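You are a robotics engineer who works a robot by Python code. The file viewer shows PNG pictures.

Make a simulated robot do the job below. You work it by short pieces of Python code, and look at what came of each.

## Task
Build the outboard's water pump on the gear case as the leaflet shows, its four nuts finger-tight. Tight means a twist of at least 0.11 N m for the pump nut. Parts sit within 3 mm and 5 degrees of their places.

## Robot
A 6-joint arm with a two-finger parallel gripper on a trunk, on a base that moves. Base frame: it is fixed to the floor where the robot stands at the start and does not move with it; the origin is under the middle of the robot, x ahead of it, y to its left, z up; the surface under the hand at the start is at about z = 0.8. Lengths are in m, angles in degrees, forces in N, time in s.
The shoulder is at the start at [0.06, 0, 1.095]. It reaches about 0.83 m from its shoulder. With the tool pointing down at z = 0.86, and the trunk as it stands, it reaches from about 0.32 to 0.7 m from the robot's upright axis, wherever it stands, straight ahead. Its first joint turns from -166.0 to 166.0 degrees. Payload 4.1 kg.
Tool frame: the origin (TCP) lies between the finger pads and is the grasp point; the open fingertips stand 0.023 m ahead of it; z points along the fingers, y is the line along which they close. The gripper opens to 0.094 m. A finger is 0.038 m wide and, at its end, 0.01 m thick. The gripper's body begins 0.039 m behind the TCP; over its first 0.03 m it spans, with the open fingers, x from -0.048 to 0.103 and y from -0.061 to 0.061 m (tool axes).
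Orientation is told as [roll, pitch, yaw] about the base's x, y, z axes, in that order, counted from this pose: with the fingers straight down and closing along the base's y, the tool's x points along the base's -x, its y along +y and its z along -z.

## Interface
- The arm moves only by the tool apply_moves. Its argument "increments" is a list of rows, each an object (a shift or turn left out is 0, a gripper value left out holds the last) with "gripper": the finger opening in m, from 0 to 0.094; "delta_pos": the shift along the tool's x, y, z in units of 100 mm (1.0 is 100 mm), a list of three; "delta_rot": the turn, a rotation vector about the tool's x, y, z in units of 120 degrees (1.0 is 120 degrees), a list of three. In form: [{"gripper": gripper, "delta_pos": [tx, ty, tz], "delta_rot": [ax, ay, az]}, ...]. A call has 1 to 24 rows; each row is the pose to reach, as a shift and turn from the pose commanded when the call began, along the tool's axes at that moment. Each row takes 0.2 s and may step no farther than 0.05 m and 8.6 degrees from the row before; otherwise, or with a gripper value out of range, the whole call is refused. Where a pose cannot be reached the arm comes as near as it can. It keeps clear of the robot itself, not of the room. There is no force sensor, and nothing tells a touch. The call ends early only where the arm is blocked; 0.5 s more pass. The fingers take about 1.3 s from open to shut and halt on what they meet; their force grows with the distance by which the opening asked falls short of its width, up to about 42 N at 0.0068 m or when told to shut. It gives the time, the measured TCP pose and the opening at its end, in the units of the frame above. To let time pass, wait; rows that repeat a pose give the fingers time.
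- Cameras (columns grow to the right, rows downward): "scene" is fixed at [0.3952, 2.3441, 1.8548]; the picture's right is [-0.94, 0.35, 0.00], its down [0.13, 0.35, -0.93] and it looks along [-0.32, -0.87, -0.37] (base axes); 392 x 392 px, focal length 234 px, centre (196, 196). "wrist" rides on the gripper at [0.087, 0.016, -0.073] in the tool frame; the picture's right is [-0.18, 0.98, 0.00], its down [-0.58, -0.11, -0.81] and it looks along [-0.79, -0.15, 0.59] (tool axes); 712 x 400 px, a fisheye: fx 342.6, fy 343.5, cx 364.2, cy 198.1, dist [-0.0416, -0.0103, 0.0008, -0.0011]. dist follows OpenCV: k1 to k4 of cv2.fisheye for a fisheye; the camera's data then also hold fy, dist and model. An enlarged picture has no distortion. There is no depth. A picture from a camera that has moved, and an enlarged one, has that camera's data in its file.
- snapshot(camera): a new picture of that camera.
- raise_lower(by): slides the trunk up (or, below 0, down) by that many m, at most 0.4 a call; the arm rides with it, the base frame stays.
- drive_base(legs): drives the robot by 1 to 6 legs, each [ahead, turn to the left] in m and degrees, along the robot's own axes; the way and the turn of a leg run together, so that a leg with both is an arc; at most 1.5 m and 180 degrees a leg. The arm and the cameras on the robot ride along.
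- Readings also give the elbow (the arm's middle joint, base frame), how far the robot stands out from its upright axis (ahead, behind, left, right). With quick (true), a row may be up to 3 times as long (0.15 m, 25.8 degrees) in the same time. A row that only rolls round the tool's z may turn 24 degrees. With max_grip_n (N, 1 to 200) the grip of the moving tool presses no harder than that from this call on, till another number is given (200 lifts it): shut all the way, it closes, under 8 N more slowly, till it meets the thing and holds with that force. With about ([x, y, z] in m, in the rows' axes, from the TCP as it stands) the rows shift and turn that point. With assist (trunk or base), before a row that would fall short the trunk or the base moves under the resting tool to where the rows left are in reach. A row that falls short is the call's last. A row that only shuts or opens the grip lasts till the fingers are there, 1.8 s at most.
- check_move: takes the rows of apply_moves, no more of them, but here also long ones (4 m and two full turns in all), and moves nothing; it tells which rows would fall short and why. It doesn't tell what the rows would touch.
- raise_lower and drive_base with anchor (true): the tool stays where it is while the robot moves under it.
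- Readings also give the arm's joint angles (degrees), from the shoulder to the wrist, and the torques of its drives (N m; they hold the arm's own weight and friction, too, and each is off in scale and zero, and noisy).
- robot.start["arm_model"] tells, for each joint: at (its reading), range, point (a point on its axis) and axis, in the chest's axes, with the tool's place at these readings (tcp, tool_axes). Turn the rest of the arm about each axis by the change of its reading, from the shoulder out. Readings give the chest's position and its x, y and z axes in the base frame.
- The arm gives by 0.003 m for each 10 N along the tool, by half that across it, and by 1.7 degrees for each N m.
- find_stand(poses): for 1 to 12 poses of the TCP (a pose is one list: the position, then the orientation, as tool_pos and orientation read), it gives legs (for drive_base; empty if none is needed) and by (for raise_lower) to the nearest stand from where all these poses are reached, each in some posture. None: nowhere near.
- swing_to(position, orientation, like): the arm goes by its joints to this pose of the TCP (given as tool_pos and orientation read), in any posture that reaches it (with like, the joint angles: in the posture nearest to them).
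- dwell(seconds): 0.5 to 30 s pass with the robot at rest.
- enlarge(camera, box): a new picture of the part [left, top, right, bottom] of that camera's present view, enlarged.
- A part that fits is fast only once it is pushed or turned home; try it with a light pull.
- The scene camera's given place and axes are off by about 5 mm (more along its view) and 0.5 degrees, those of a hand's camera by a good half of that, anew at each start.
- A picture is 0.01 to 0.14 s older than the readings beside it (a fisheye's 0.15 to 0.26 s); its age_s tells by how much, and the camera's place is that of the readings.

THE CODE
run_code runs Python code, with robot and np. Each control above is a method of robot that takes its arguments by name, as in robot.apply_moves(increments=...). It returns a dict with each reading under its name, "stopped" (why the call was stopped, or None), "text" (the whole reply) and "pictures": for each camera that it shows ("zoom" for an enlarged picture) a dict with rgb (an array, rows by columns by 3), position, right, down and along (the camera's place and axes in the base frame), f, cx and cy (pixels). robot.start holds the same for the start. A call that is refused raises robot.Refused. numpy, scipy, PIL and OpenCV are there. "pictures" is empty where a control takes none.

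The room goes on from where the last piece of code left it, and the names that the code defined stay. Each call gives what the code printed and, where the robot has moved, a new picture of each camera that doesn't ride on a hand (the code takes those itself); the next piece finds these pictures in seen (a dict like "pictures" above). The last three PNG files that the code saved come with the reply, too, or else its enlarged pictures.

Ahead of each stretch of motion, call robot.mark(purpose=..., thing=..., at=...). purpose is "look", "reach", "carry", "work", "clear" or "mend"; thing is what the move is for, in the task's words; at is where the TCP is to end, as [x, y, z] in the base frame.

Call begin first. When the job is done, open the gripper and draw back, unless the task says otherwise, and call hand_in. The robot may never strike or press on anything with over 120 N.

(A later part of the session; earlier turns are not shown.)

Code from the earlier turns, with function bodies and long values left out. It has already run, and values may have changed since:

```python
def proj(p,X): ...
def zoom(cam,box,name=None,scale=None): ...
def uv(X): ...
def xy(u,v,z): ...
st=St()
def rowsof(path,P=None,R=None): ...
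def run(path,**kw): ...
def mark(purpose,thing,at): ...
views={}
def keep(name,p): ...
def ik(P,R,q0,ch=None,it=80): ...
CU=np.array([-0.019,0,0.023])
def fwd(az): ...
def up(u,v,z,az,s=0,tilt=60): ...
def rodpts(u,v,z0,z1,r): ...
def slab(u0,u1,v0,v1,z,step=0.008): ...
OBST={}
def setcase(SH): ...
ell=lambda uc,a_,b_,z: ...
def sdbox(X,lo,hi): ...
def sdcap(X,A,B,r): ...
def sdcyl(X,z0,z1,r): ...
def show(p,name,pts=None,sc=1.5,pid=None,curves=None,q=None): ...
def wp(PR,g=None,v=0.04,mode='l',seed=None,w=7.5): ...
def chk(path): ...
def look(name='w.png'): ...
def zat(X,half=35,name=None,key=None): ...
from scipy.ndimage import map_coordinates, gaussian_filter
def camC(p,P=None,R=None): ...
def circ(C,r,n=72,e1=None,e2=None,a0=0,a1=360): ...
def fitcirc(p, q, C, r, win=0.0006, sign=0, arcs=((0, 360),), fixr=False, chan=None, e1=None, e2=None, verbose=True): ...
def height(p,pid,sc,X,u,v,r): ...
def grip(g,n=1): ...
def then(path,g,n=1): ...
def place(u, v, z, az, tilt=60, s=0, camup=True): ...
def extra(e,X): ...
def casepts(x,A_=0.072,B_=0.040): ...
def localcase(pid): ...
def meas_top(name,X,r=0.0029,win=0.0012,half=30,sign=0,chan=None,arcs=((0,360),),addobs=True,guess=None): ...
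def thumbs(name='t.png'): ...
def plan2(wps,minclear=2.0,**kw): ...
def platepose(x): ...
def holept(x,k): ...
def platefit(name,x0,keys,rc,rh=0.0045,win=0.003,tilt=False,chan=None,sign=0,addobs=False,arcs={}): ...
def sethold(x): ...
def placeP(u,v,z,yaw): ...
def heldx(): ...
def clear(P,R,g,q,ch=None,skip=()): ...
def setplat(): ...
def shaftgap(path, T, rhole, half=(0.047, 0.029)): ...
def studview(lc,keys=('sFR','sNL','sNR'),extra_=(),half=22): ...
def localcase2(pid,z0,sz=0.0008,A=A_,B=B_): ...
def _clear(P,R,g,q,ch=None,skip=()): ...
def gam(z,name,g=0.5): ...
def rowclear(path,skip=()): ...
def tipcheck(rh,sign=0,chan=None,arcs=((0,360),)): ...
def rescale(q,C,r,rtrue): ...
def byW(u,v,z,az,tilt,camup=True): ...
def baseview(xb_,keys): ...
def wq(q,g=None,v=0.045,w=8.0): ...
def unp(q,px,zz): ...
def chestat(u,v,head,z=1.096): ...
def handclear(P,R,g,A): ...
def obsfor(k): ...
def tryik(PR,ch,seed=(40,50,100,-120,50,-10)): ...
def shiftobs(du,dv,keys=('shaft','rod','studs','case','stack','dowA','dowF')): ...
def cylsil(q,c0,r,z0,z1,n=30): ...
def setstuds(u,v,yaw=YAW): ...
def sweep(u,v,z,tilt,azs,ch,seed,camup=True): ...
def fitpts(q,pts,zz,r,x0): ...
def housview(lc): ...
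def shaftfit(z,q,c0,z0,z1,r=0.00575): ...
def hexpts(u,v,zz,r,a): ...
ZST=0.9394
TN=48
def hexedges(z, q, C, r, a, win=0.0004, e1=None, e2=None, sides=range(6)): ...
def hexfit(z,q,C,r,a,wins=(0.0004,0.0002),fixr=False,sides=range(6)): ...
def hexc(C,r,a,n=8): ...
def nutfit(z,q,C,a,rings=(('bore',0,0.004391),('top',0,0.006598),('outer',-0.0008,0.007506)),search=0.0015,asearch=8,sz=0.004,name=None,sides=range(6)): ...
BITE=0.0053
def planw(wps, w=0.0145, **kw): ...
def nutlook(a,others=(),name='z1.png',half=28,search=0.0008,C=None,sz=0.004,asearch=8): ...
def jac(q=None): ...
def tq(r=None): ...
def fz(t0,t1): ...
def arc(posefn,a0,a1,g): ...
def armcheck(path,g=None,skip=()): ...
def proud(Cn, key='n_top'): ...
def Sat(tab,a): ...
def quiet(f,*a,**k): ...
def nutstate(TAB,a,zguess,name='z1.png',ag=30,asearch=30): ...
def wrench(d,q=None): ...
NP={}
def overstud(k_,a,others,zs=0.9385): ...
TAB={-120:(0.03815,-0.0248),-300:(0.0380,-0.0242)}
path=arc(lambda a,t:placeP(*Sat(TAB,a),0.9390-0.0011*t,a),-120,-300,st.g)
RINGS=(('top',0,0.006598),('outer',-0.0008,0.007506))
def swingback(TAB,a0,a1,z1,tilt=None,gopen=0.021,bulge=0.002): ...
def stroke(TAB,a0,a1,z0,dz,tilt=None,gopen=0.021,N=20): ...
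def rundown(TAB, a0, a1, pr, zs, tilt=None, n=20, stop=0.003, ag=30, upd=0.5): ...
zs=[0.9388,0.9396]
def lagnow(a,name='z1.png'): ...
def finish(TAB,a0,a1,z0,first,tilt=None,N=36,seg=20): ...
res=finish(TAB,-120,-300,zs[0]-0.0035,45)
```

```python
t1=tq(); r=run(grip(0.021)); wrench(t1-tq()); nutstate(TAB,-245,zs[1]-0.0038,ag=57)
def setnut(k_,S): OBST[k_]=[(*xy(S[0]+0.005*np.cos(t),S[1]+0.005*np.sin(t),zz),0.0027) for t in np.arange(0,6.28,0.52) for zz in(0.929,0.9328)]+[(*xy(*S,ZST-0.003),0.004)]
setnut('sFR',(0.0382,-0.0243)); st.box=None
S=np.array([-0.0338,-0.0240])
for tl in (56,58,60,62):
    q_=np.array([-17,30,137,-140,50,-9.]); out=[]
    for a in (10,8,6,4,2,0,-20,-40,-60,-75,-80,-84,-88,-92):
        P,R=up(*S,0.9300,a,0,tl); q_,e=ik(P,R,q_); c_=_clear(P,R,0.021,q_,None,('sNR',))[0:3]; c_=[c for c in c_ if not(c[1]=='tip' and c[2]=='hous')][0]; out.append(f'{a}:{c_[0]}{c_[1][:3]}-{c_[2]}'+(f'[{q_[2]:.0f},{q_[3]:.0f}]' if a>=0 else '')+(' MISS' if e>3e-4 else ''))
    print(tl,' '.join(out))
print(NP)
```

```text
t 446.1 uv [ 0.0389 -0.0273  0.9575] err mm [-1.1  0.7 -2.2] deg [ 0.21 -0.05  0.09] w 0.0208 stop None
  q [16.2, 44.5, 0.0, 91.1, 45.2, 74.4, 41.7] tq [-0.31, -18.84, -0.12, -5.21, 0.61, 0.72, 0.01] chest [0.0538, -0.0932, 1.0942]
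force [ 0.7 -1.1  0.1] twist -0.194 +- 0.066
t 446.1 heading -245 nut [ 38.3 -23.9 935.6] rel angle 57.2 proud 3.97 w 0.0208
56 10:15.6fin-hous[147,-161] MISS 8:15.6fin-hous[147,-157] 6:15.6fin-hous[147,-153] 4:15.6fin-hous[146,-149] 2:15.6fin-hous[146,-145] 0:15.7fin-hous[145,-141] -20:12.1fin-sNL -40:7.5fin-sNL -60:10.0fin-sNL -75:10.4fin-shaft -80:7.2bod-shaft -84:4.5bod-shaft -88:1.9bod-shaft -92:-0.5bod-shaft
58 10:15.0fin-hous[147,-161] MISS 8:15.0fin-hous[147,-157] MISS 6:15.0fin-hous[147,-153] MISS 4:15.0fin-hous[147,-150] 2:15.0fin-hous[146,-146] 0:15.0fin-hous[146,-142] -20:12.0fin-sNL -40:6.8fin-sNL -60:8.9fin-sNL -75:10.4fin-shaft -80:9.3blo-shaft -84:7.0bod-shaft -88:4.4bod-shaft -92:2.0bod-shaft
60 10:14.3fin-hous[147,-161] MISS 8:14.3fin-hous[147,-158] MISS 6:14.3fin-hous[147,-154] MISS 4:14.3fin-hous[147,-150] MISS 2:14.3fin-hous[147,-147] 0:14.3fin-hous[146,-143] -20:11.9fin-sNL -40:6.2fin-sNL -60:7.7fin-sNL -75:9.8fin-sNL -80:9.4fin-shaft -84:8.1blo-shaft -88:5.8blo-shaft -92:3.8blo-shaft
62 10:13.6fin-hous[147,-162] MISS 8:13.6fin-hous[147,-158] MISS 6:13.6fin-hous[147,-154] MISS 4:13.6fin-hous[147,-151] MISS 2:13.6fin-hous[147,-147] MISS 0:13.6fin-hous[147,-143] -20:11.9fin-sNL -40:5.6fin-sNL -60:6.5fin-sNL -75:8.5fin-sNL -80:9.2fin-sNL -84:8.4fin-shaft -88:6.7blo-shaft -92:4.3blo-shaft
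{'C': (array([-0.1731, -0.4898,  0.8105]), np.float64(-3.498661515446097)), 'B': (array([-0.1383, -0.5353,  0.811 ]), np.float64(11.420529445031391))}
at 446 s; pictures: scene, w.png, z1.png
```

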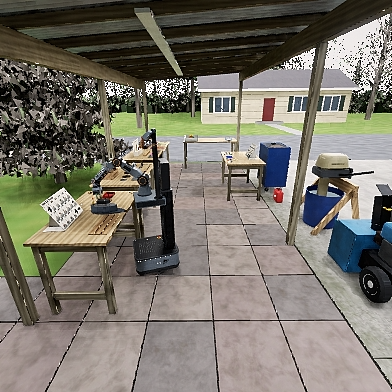

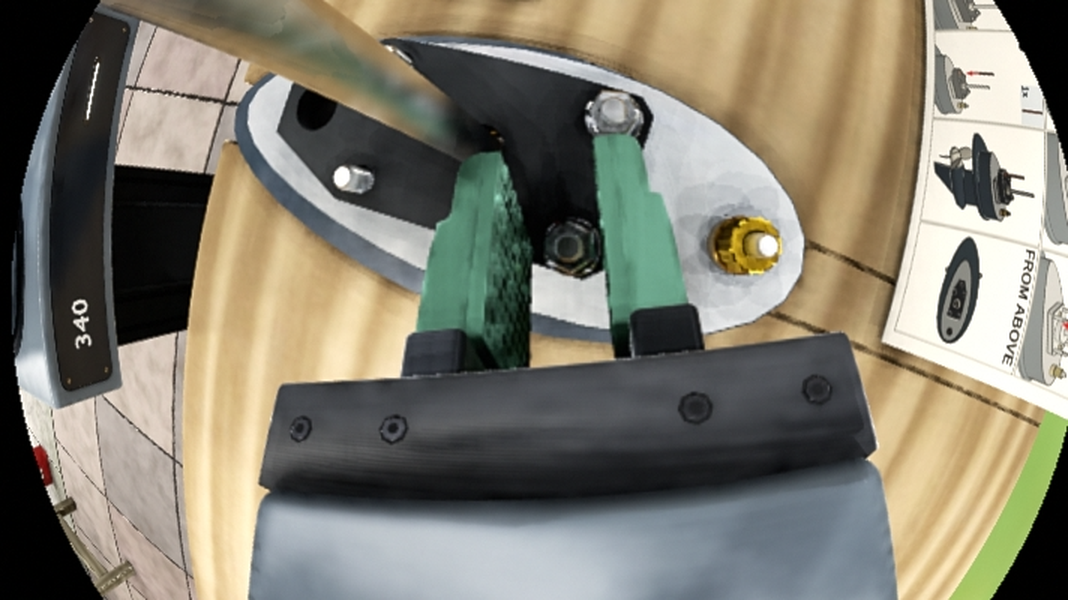

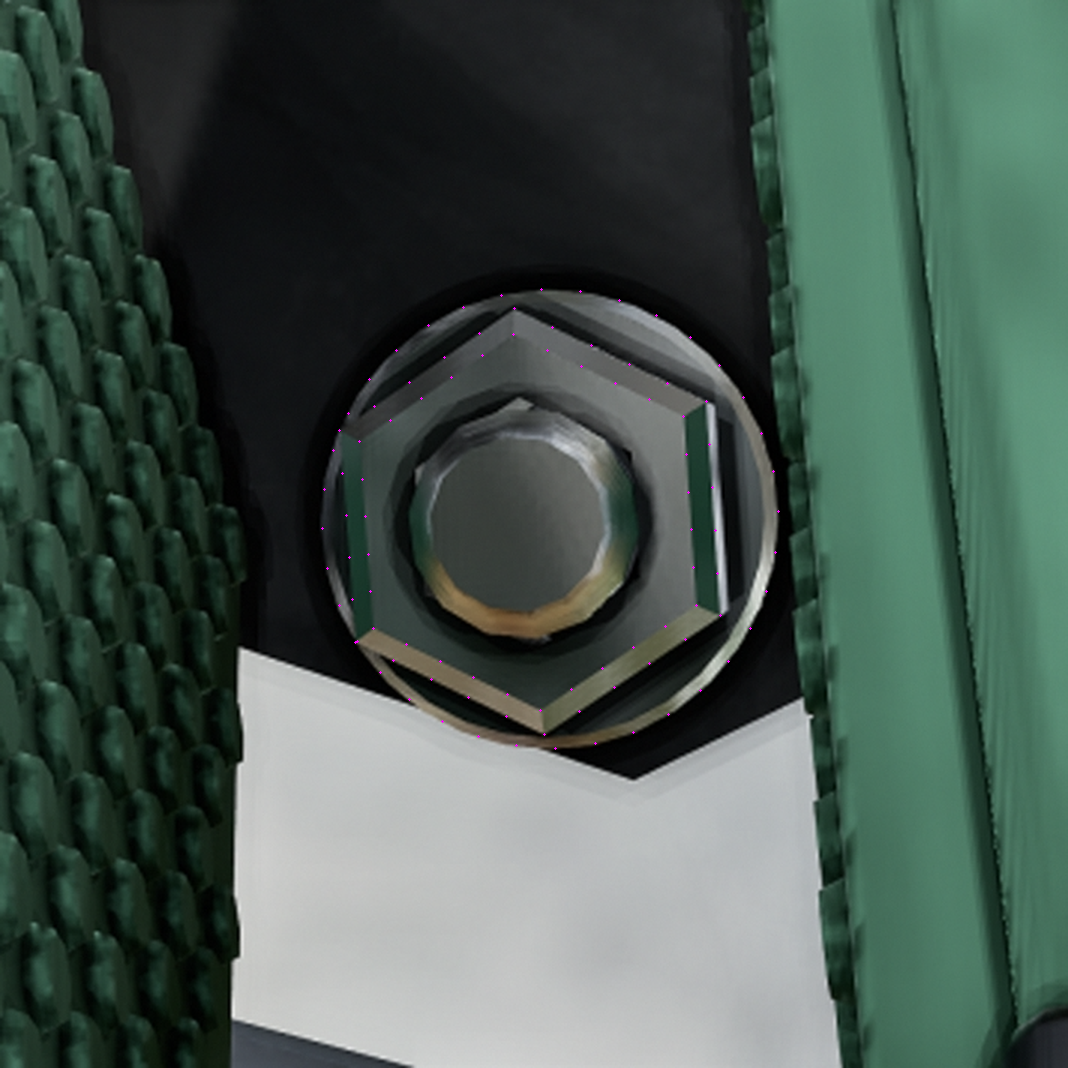

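```python
TA_=57; nC,aC=NP['C']; AZN=aC-90
pre=up(nC[0],nC[1],0.810+0.02,AZN,0.0,TA_)
w1=(st.P+[0,0,0.02],st.R); w2=up(0.045,-0.085,0.965,-228,0,TN)
path=plan2([wp(w1,0.021,v=0.018),wp(w2,0.028,v=0.035),wp(up(-0.075,-0.27,0.96,-160,0,53),0.028,v=0.045,w=8.2),wp(up(nC[0]+0.003,nC[1]+0.01,0.865,AZN-3,0,TA_),0.028,v=0.042,w=8.2),wp(pre,0.028,v=0.025)],minclear=3,skip=('sFR',)); rowclear(path); chk(path)
```

```text
24 rows; end q [  52.   45.  132. -119.   55.   -3.] range [  16.   35.   78. -119.   54.  -26.] [ 52.  48. 133.  45. 102.  43.]
  clear [('tip', 'shaft', 2.4, 0), ('finger', 'shaft', 17.9, 0), ('tip', 'nutC', 21.5, 23), ('camera', 'shaft', 31.1, 0), ('tip', 'bench', 32.2, 23)]
Traceback (most recent call last):
  File "code191", line 4, in <module>
    path=plan2([wp(w1,0.021,v=0.018),wp(w2,0.028,v=0.035),wp(up(-0.075,-0.27,0.96,-160,0,53),0.028,v=0.045,w=8.2),wp(up(nC[0]+0.003,nC[1]+0.01,0.865,AZN-3,0,TA_),0.028,v=0.042,w=8.2),wp(pre,0.028,v=0.025)],minclear=3,skip=('sFR',)); rowclear(path); chk(path)
  File "code28", line 18, in plan2
    assert not bad,bad
           ^^^^^^^
AssertionError: [(('tip', 'shaft'), (2.4, 0))]
at 446 s; pictures: none, as the robot has not moved
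```

```python
w1=(st.P+[0,0,0.02]-0.008*fwd(-245),st.R)
path=plan2([wp(w1,0.021,v=0.018),wp(w2,0.028,v=0.035),wp(up(-0.075,-0.27,0.96,-160,0,53),0.028,v=0.045,w=8.2),wp(up(nC[0]+0.003,nC[1]+0.01,0.865,AZN-3,0,TA_),0.028,v=0.042,w=8.2),wp(pre,0.028,v=0.025)],minclear=3,skip=('sFR',)); rowclear(path); chk(path)
mark('reach','pump nut',pre[0]); r=run(path); look('w.png'); zoom('scene',[98,196,110,208],'s.png',2)
X=xy(nC[0],nC[1],0.810); z=zat(X,30,key='n_pre'); q=camC(z); Cn,an=nutfit(z,q,X,AZN+30,search=0.003,asearch=16,name='z1.png')
```

```text
24 rows; end q [  52.   45.  132. -119.   55.   -3.] range [  16.   35.   78. -119.   54.  -26.] [ 52.  48. 133.  45. 102.  43.]
  clear [('tip', 'shaft', 4.1, 0), ('finger', 'shaft', 19.8, 0), ('tip', 'nutC', 21.5, 23), ('camera', 'shaft', 31.8, 0), ('tip', 'bench', 32.2, 23)]
5:3tip-sFR 13:11tip-sFR 20:27tip-sFR 24:43tip-sFR 23:57tip-sFR 25:73tip-sFR 26:93tip-hous 26:92bum-tube 26:82bum-tube 26:74bum-tube 26:69bum-tube 26:68bum-tube 27:68bum-tube 30:70bum-tube 32:73bum-tube 32:80bum-tube 31:88wri-tube 30:92wri-tube 27:89tip-bench 24:77tip-nutC 22:61tip-nutC 21:43tip-nutC 17:28tip-nutC 7:22tip-nutC
every row is in reach
t 451.3 uv [-0.1725 -0.4806  0.8575] err mm [ 0.1  0.3 -1. ] deg [ 0.3  -0.07  0.17] w 0.0276 stop None
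  q [52.4, 45.3, 0.0, 131.5, -119.5, 55.1, -3.4] tq [-0.93, -15.42, 0.64, -1.87, -0.01, 0.91, 0.03] chest [0.0535, -0.0932, 1.0942]
pid 136 cam-based tool minus cmd mm [ 1.1  0.5 -1.8] deg [0.3  0.   0.09]
nut [-173.39 -491.16  808.46] angle -63.3 n 155 mad 0.011
at 451 s; pictures: scene, w.png, s.png, z1.png
```

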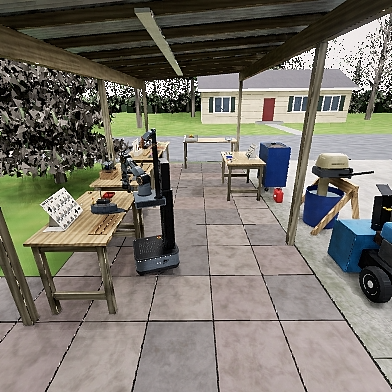

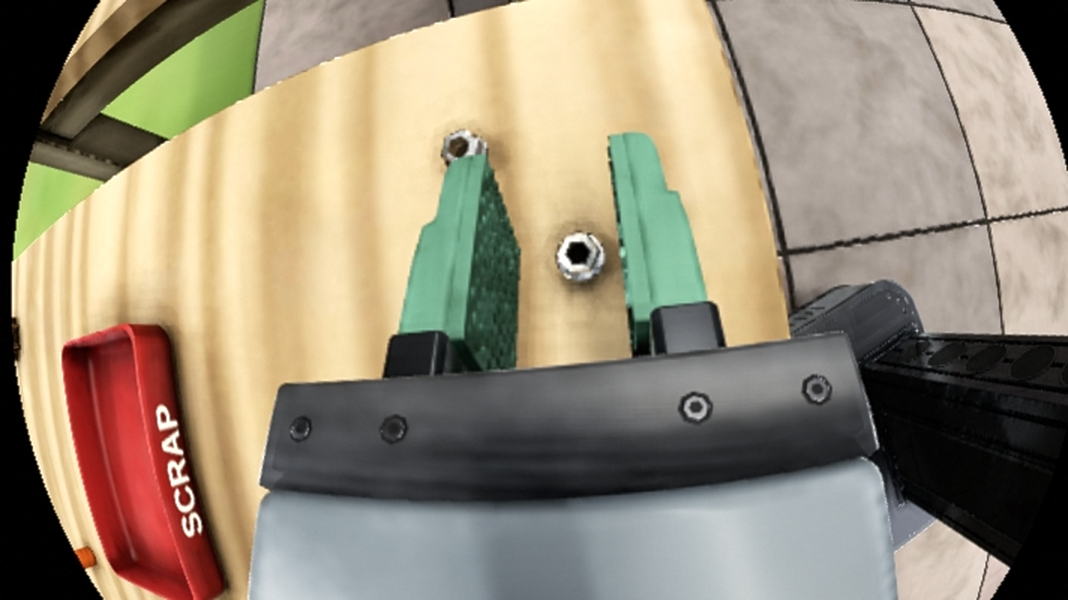

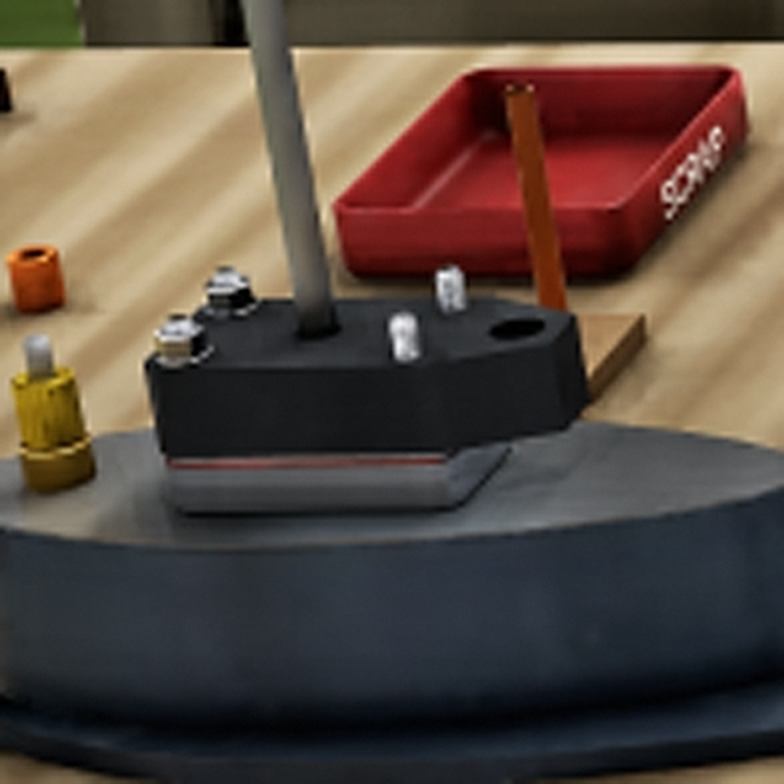

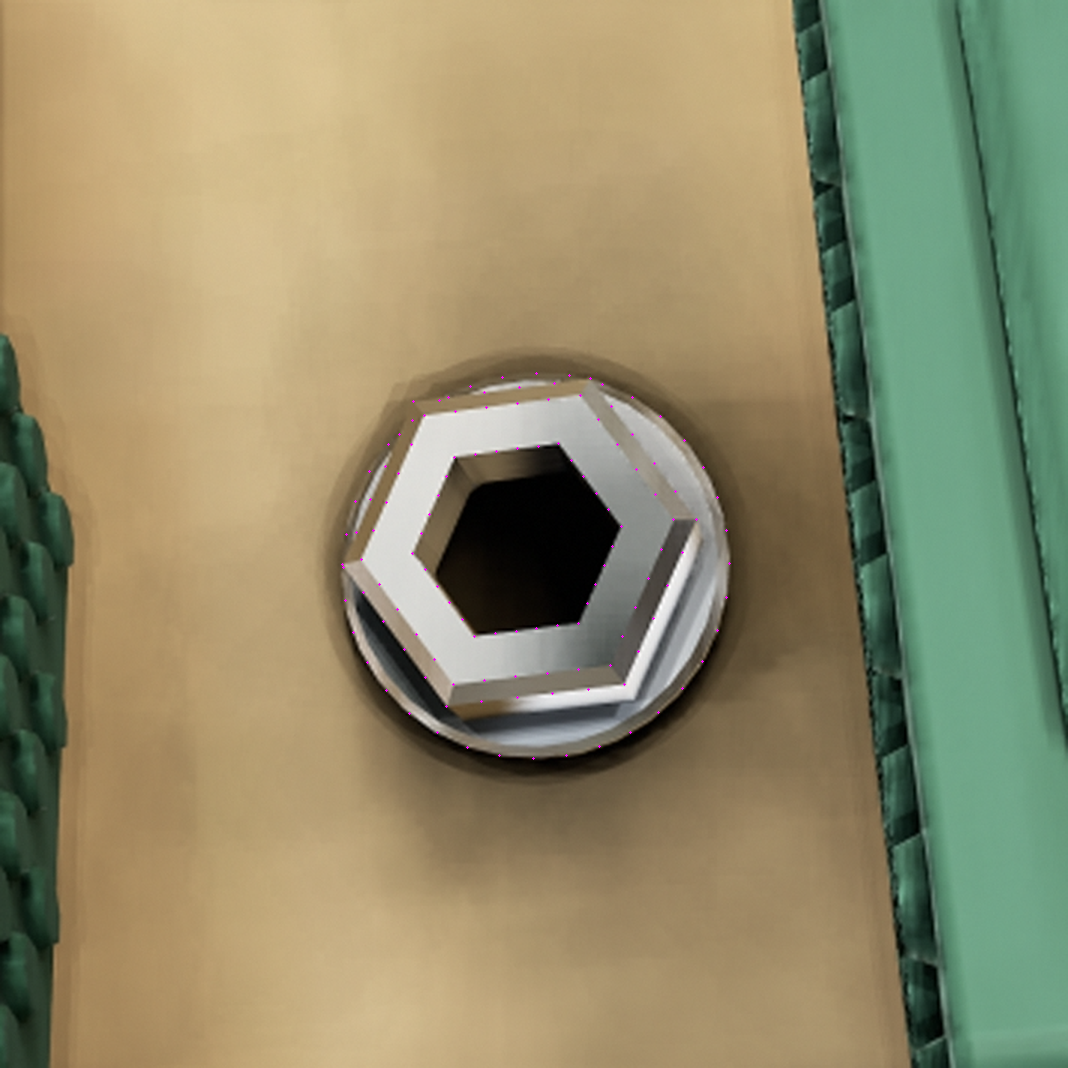

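```python
nC=uv(Cn); AZN=an-30; st.s=-0.0007
Pg=up(nC[0],nC[1],0.8090-BITE,AZN,st.s,TA_)
path=plan2([wp(Pg,0.022,v=0.011)],skip=('nutC',),minclear=1)
mark('reach','pump nut',Pg[0]); r=run(then(path,0.009),max_grip_n=20); look('w.png')
z=zat(Cn,28,key='n_grip'); q=camC(z); Cn3,an3=nutfit(z,q,Cn,an,name='z1.png',search=0.001); print('bite',(Cn3[2]-(st.P+st.R@CU)[2])*1000)
X=xy(*NP['B'][0][:2],0.8095); z2=zat(X,22,key='farB'); gam(z2,'z2.png',1)
```

```text
5 rows; end q [  53.   50.  129. -121.   57.   -0.] range [  52.   46.  129. -121.   55.   -3.] [  53.   50.  131. -119.   57.   -0.]
  clear [('tip', 'bench', 5.9, 4), ('bump', 'bench', 15.3, 4), ('body', 'bench', 28.9, 4), ('tip', 'nutB', 29.7, 4), ('wrist', 'robot', 42.2, 4)]
t 453.8 uv [-0.1727 -0.4817  0.8315] err mm [ 0.2  1.2 -0.7] deg [ 0.32 -0.02 -0.08] w 0.0123 stop None
  q [52.8, 50.6, 0.0, 128.9, -121.4, 56.6, -0.6] tq [-0.33, -15.65, 0.24, -1.57, -0.02, 0.92, 0.01] chest [0.0537, -0.0932, 1.0942]
pid 137 cam-based tool minus cmd mm [ 0.6  1.4 -0.5] deg [ 0.34  0.07 -0.04]
nut [-173.24 -490.66  809.44] angle -63.2 n 126 mad 0.009
bite 5.73677106789916
at 454 s; pictures: scene, w.png, z1.png, z2.png
```

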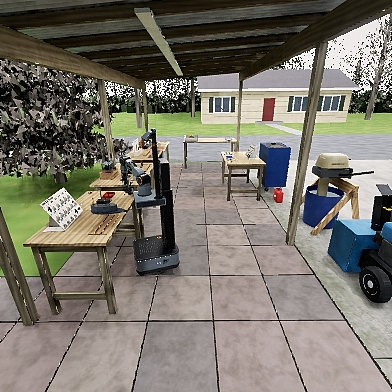

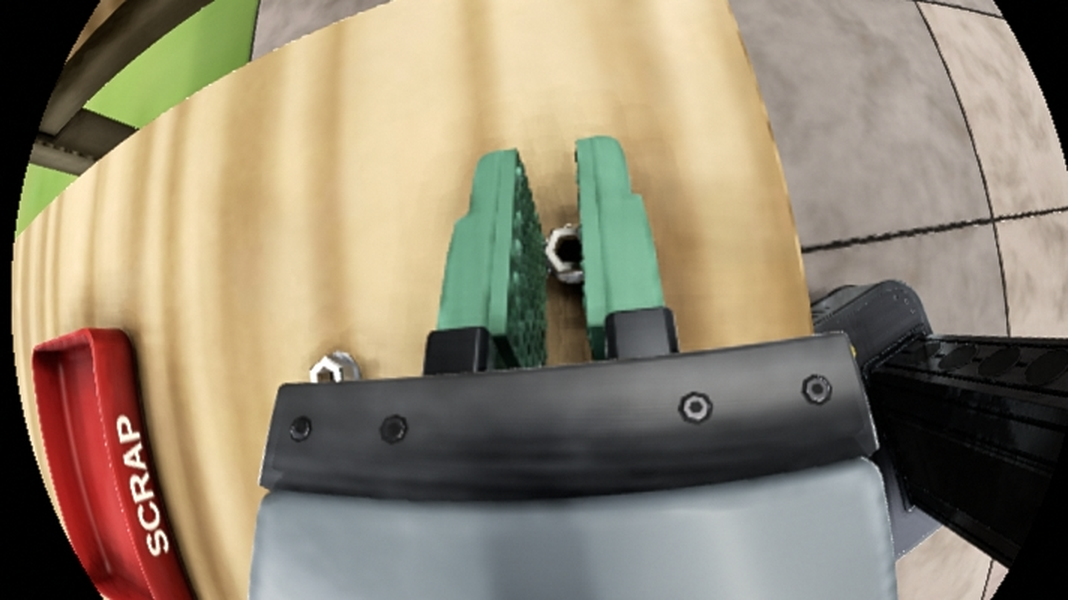

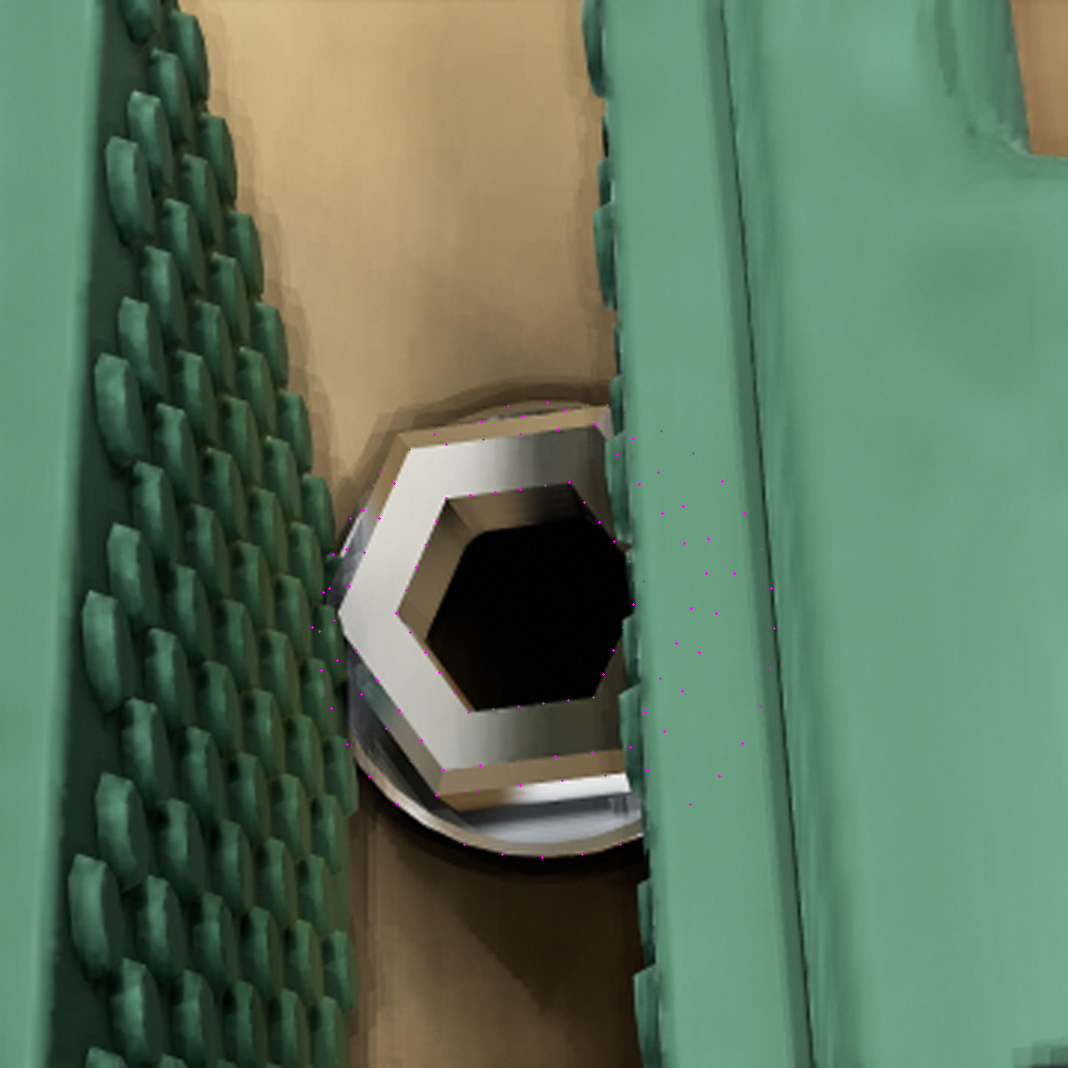

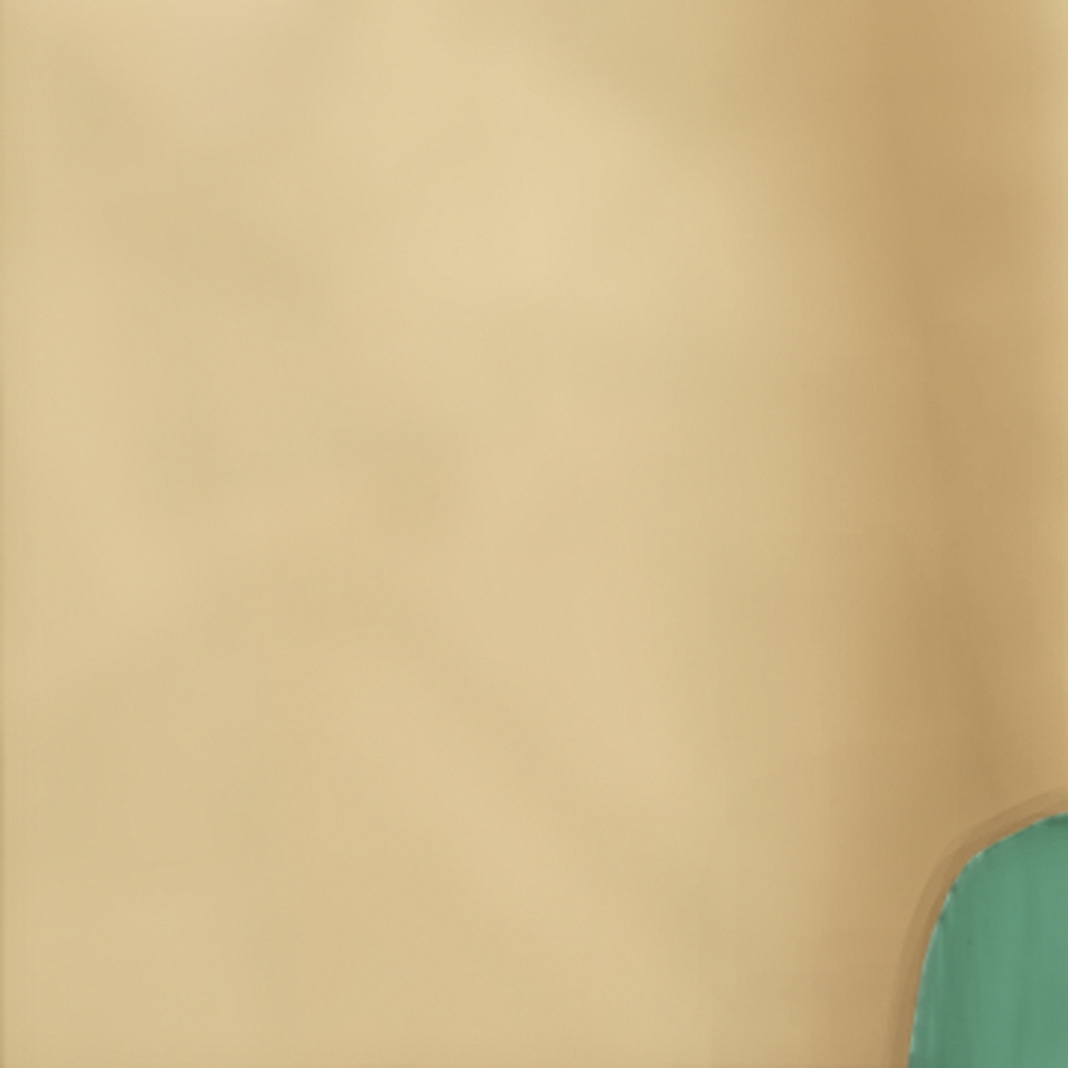

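```python
p=zoom('wrist',[185,210,260,285]); keep('B_new',p); gam(p,'z1.png',0.9)
zoom('scene',[118,198,142,218],'s.png',2)
q=camC(views['B_new']); print(q['f'],q['cx'],q['cy'])
```

```text
2474.6 1492.4 -49.3
at 454 s; pictures: z1.png, s.png
```

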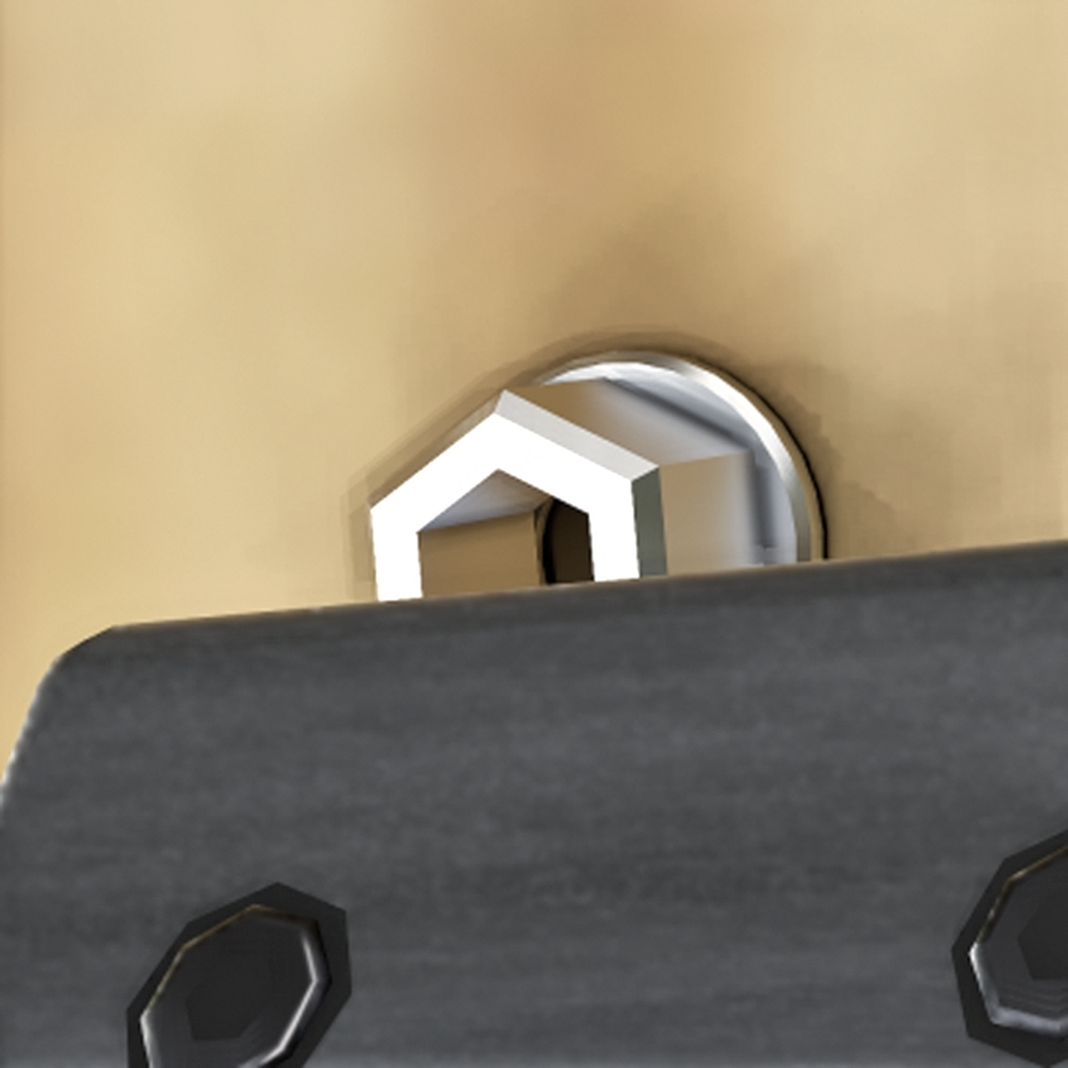

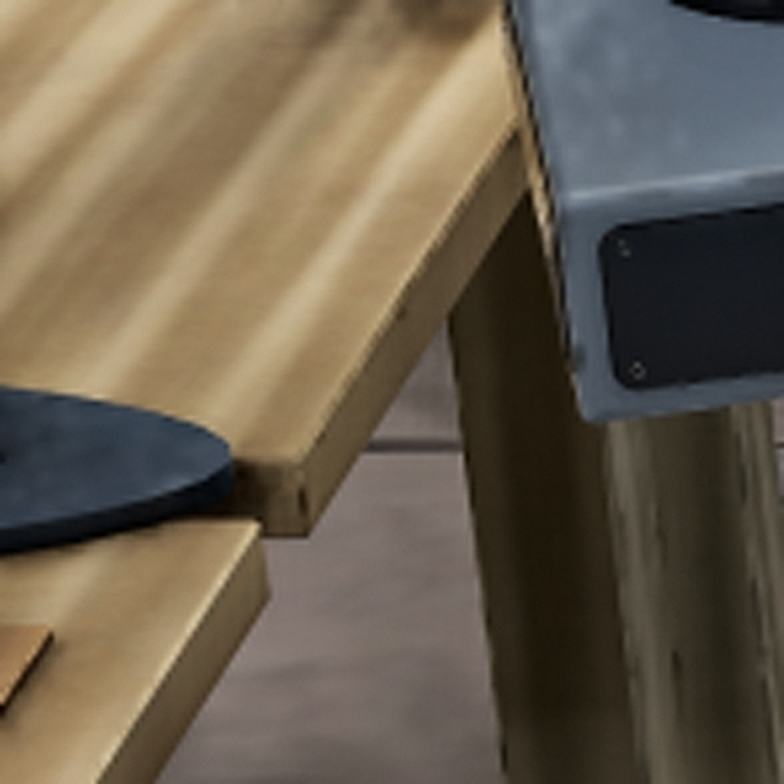

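```python
k=712/1068
U=np.array([uv(x) for x in unp(q,np.array([(370,512),(505,390),(660,466)])*k,0.8087)]); cB=U[0]+U[2]-U[1]; d=U-cB
aB=np.degrees(np.angle(np.exp(6j*np.arctan2(d[:,1],d[:,0])).mean()))/6; print((cB*1000).round(1),np.hypot(d[:,0],d[:,1])*1000,aB, 'moved',np.linalg.norm(cB[:2]-NP['B'][0][:2]))
NP['B']=(cB,aB); OBST['nutB']=[(*xy(cB[0],cB[1],0.803),0.009)]
zoom('scene',[72,180,136,228],'s.png',2.5)
```

```text
[ -91.3 -464.2  808.7] [7.5088 8.0533 7.7407] 28.913131977441523 moved 0.0852160113050295
at 454 s; pictures: s.png
```

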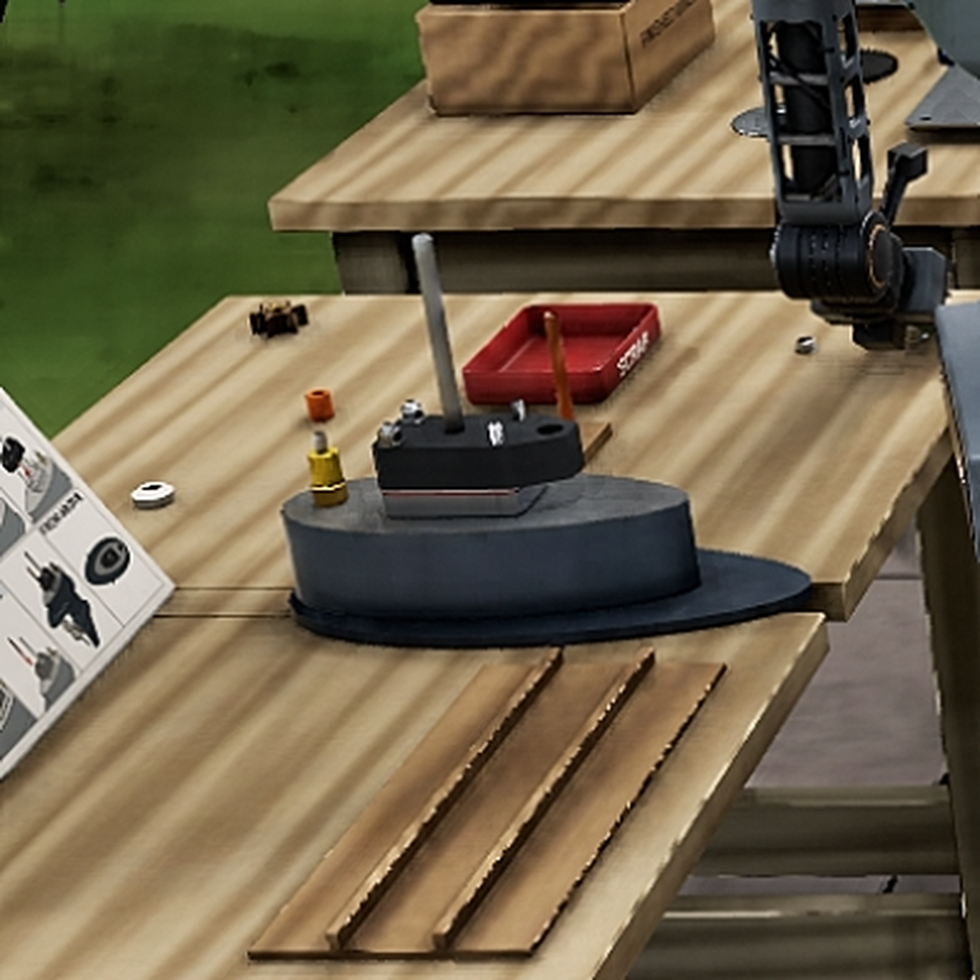

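```python
sethold(np.r_[uv(Cn3),AZN,0,0]); OBST.pop('nutC'); st.box=((-0.008,-0.008,-0.009),(0.008,0.008,0)); st.boxskip=()
print((st.R@(st.hold-CU))@fwd(AZN)*1000)
S=np.array([-0.0337,-0.0240]); A0=4; Pe=placeP(S[0],S[1],0.939+0.012,A0)
path=planw([wp((st.P+[0,0,0.035],st.R),v=0.022),wp(placeP(-0.06,-0.24,0.965,-48),v=0.044,mode='j',w=8.2),wp(placeP(S[0],S[1]-0.004,0.968,A0-1),v=0.04,mode='j',w=8.2),wp(Pe,v=0.012)],w=0.013,minclear=0.5); rowclear(path); chk(path)
```

```text
-1.2067964242053977
IK miss 0.00771971392655097 [   9.   13.  147. -110.   48.  -22.]
  follow miss row 10 0.0023 [   6.   13.  147. -115.   47.  -20.]
  follow miss row 11 0.0011 [   3.   13.  147. -121.   46.  -19.]
  follow miss row 12 0.0012 [  -0.   13.  147. -126.   44.  -18.]
  follow miss row 13 0.0013 [  -4.   13.  147. -131.   43.  -17.]
  follow miss row 14 0.0013 [  -7.   13.  147. -137.   42.  -16.]
  follow miss row 15 0.0008 [ -10.   13.  147. -142.   41.  -14.]
19 rows; end q [ -12.   17.  147. -148.   42.  -10.] range [ -12.   13.  130. -148.   41.  -20.] [  53.   49.  147. -112.   56.   -1.]
  clear [('part', 'sNR', 1.6, 18), ('tip', 'sNR', 6.9, 18), ('tip', 'shaft', 10.1, 16), ('tip', 'bench', 11.7, 0), ('bump', 'bench', 21.1, 0)]
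6:12tip-bench 15:26tip-bench 26:46tip-bench 37:59par-nutB 42:73par-nutB 42:101bod-robot 42:88bod-tube 42:91bod-tube 42:80tip-tube 38:82par-tube 34:93par-tube 32:100bod-sNR 32:78bod-sNR 33:62bod-shaft 33:45tip-sNR 30:22par-sNR 18:11tip-shaft 8:5par-sNR 3:2par-sNR
would fall short: row 11, 12, 13, 14, 15, 16 (row 11: joint 3 at its end (1 is at the shoulder); short by 0.022 m and 5.0 degrees; another posture of the arm reaches the last pose; with assist the robot looks for a place from which the rows are in reach)
at 454 s; pictures: scene
```

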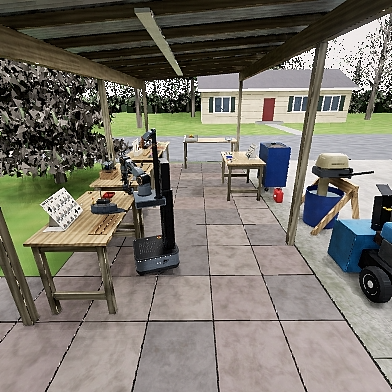

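```python
A0=0; Pe=placeP(S[0],S[1],0.939+0.012,A0)
path=planw([wp((st.P+[0,0,0.035],st.R),v=0.022),wp(placeP(-0.045,-0.24,0.96,-58),v=0.044,mode='j',w=8.2),wp(placeP(S[0],S[1]-0.004,0.966,A0-3),v=0.04,mode='j',w=8.2),wp(Pe,v=0.012)],w=0.013,minclear=0.5); rowclear(path); chk(path)
for a_ in (2,4,6): print(a_,robot.check_move(increments=rowsof([(*placeP(-0.045,-0.24,0.96,-58),0.01),(*placeP(*S,0.95,-10),0.01),(*up(*S,0.934,a_,st.s,TA_),0.01)]))['text'])
```

```text
19 rows; end q [ -14.   17.  146. -140.   43.  -13.] range [ -14.   15.  130. -140.   42.  -25.] [ 53.  49. 146. -99.  56.  -1.]
  clear [('part', 'sNR', 1.6, 18), ('tip', 'sNR', 7.0, 18), ('tip', 'shaft', 8.7, 17), ('tip', 'bench', 11.8, 0), ('bump', 'bench', 21.3, 0)]
6:12tip-bench 15:27tip-bench 26:47tip-bench 39:57par-nutB 43:73par-nutB 43:95bod-tube 43:76bod-tube 43:76bod-tube 43:69tip-tube 38:71par-tube 32:83par-tube 30:91bod-sNR 31:70bod-sNR 31:55bod-sNR 32:38bod-shaft 31:23par-sNR 20:11par-sNR 9:5par-sNR 3:2par-sNR
every row is in reach
2 every row is in reach
4 every row is in reach
6 every row is in reach
at 454 s; pictures: scene
```

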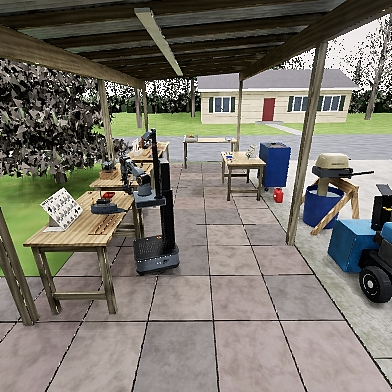

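```python
mark('carry','pump nut',placeP(S[0],S[1],0.940,A0)[0]); r=run(path); look('w.png')
Cn4,Cs,xl=overstud('sNR',A0,('sNL','sFR'),0.939)
```

```text
t 457.9 uv [-0.0435 -0.0229  0.9746] err mm [-2.1  1.2  0.9] deg [0.03 0.09 0.16] w 0.0122 stop None
  q [-14.1, 17.2, 0.0, 145.9, -140.3, 43.2, -12.7] tq [0.1, -11.33, 0.13, -3.57, -0.18, 1.08, 0.07] chest [0.0538, -0.0931, 1.0942]
pid 138 cam-based tool minus cmd mm [-0.6  1.5 -0.5] deg [ 0.06 -0.05  0.36]
nut [-33.71 -24.05 951.35] angle 30.0 n 110 mad 0.015
sNL [-32.87  15.53 939.  ] dia 5.79 moved [ 0.51 -0.55]
sFR [ 38.19 -24.39 939.  ] dia 5.86 moved [0.   0.28]
sNR [-32.05 -22.99 939.  ] dia 5.98 moved [1.65 1.01]
local case [  4.03  -3.53 936.17] -0.47 res [ -4.7 -10.2  -5.3   2.3   9.7   7.6   0.7  -1.4]
at 458 s; pictures: scene, w.png, t.png, z1.png
```

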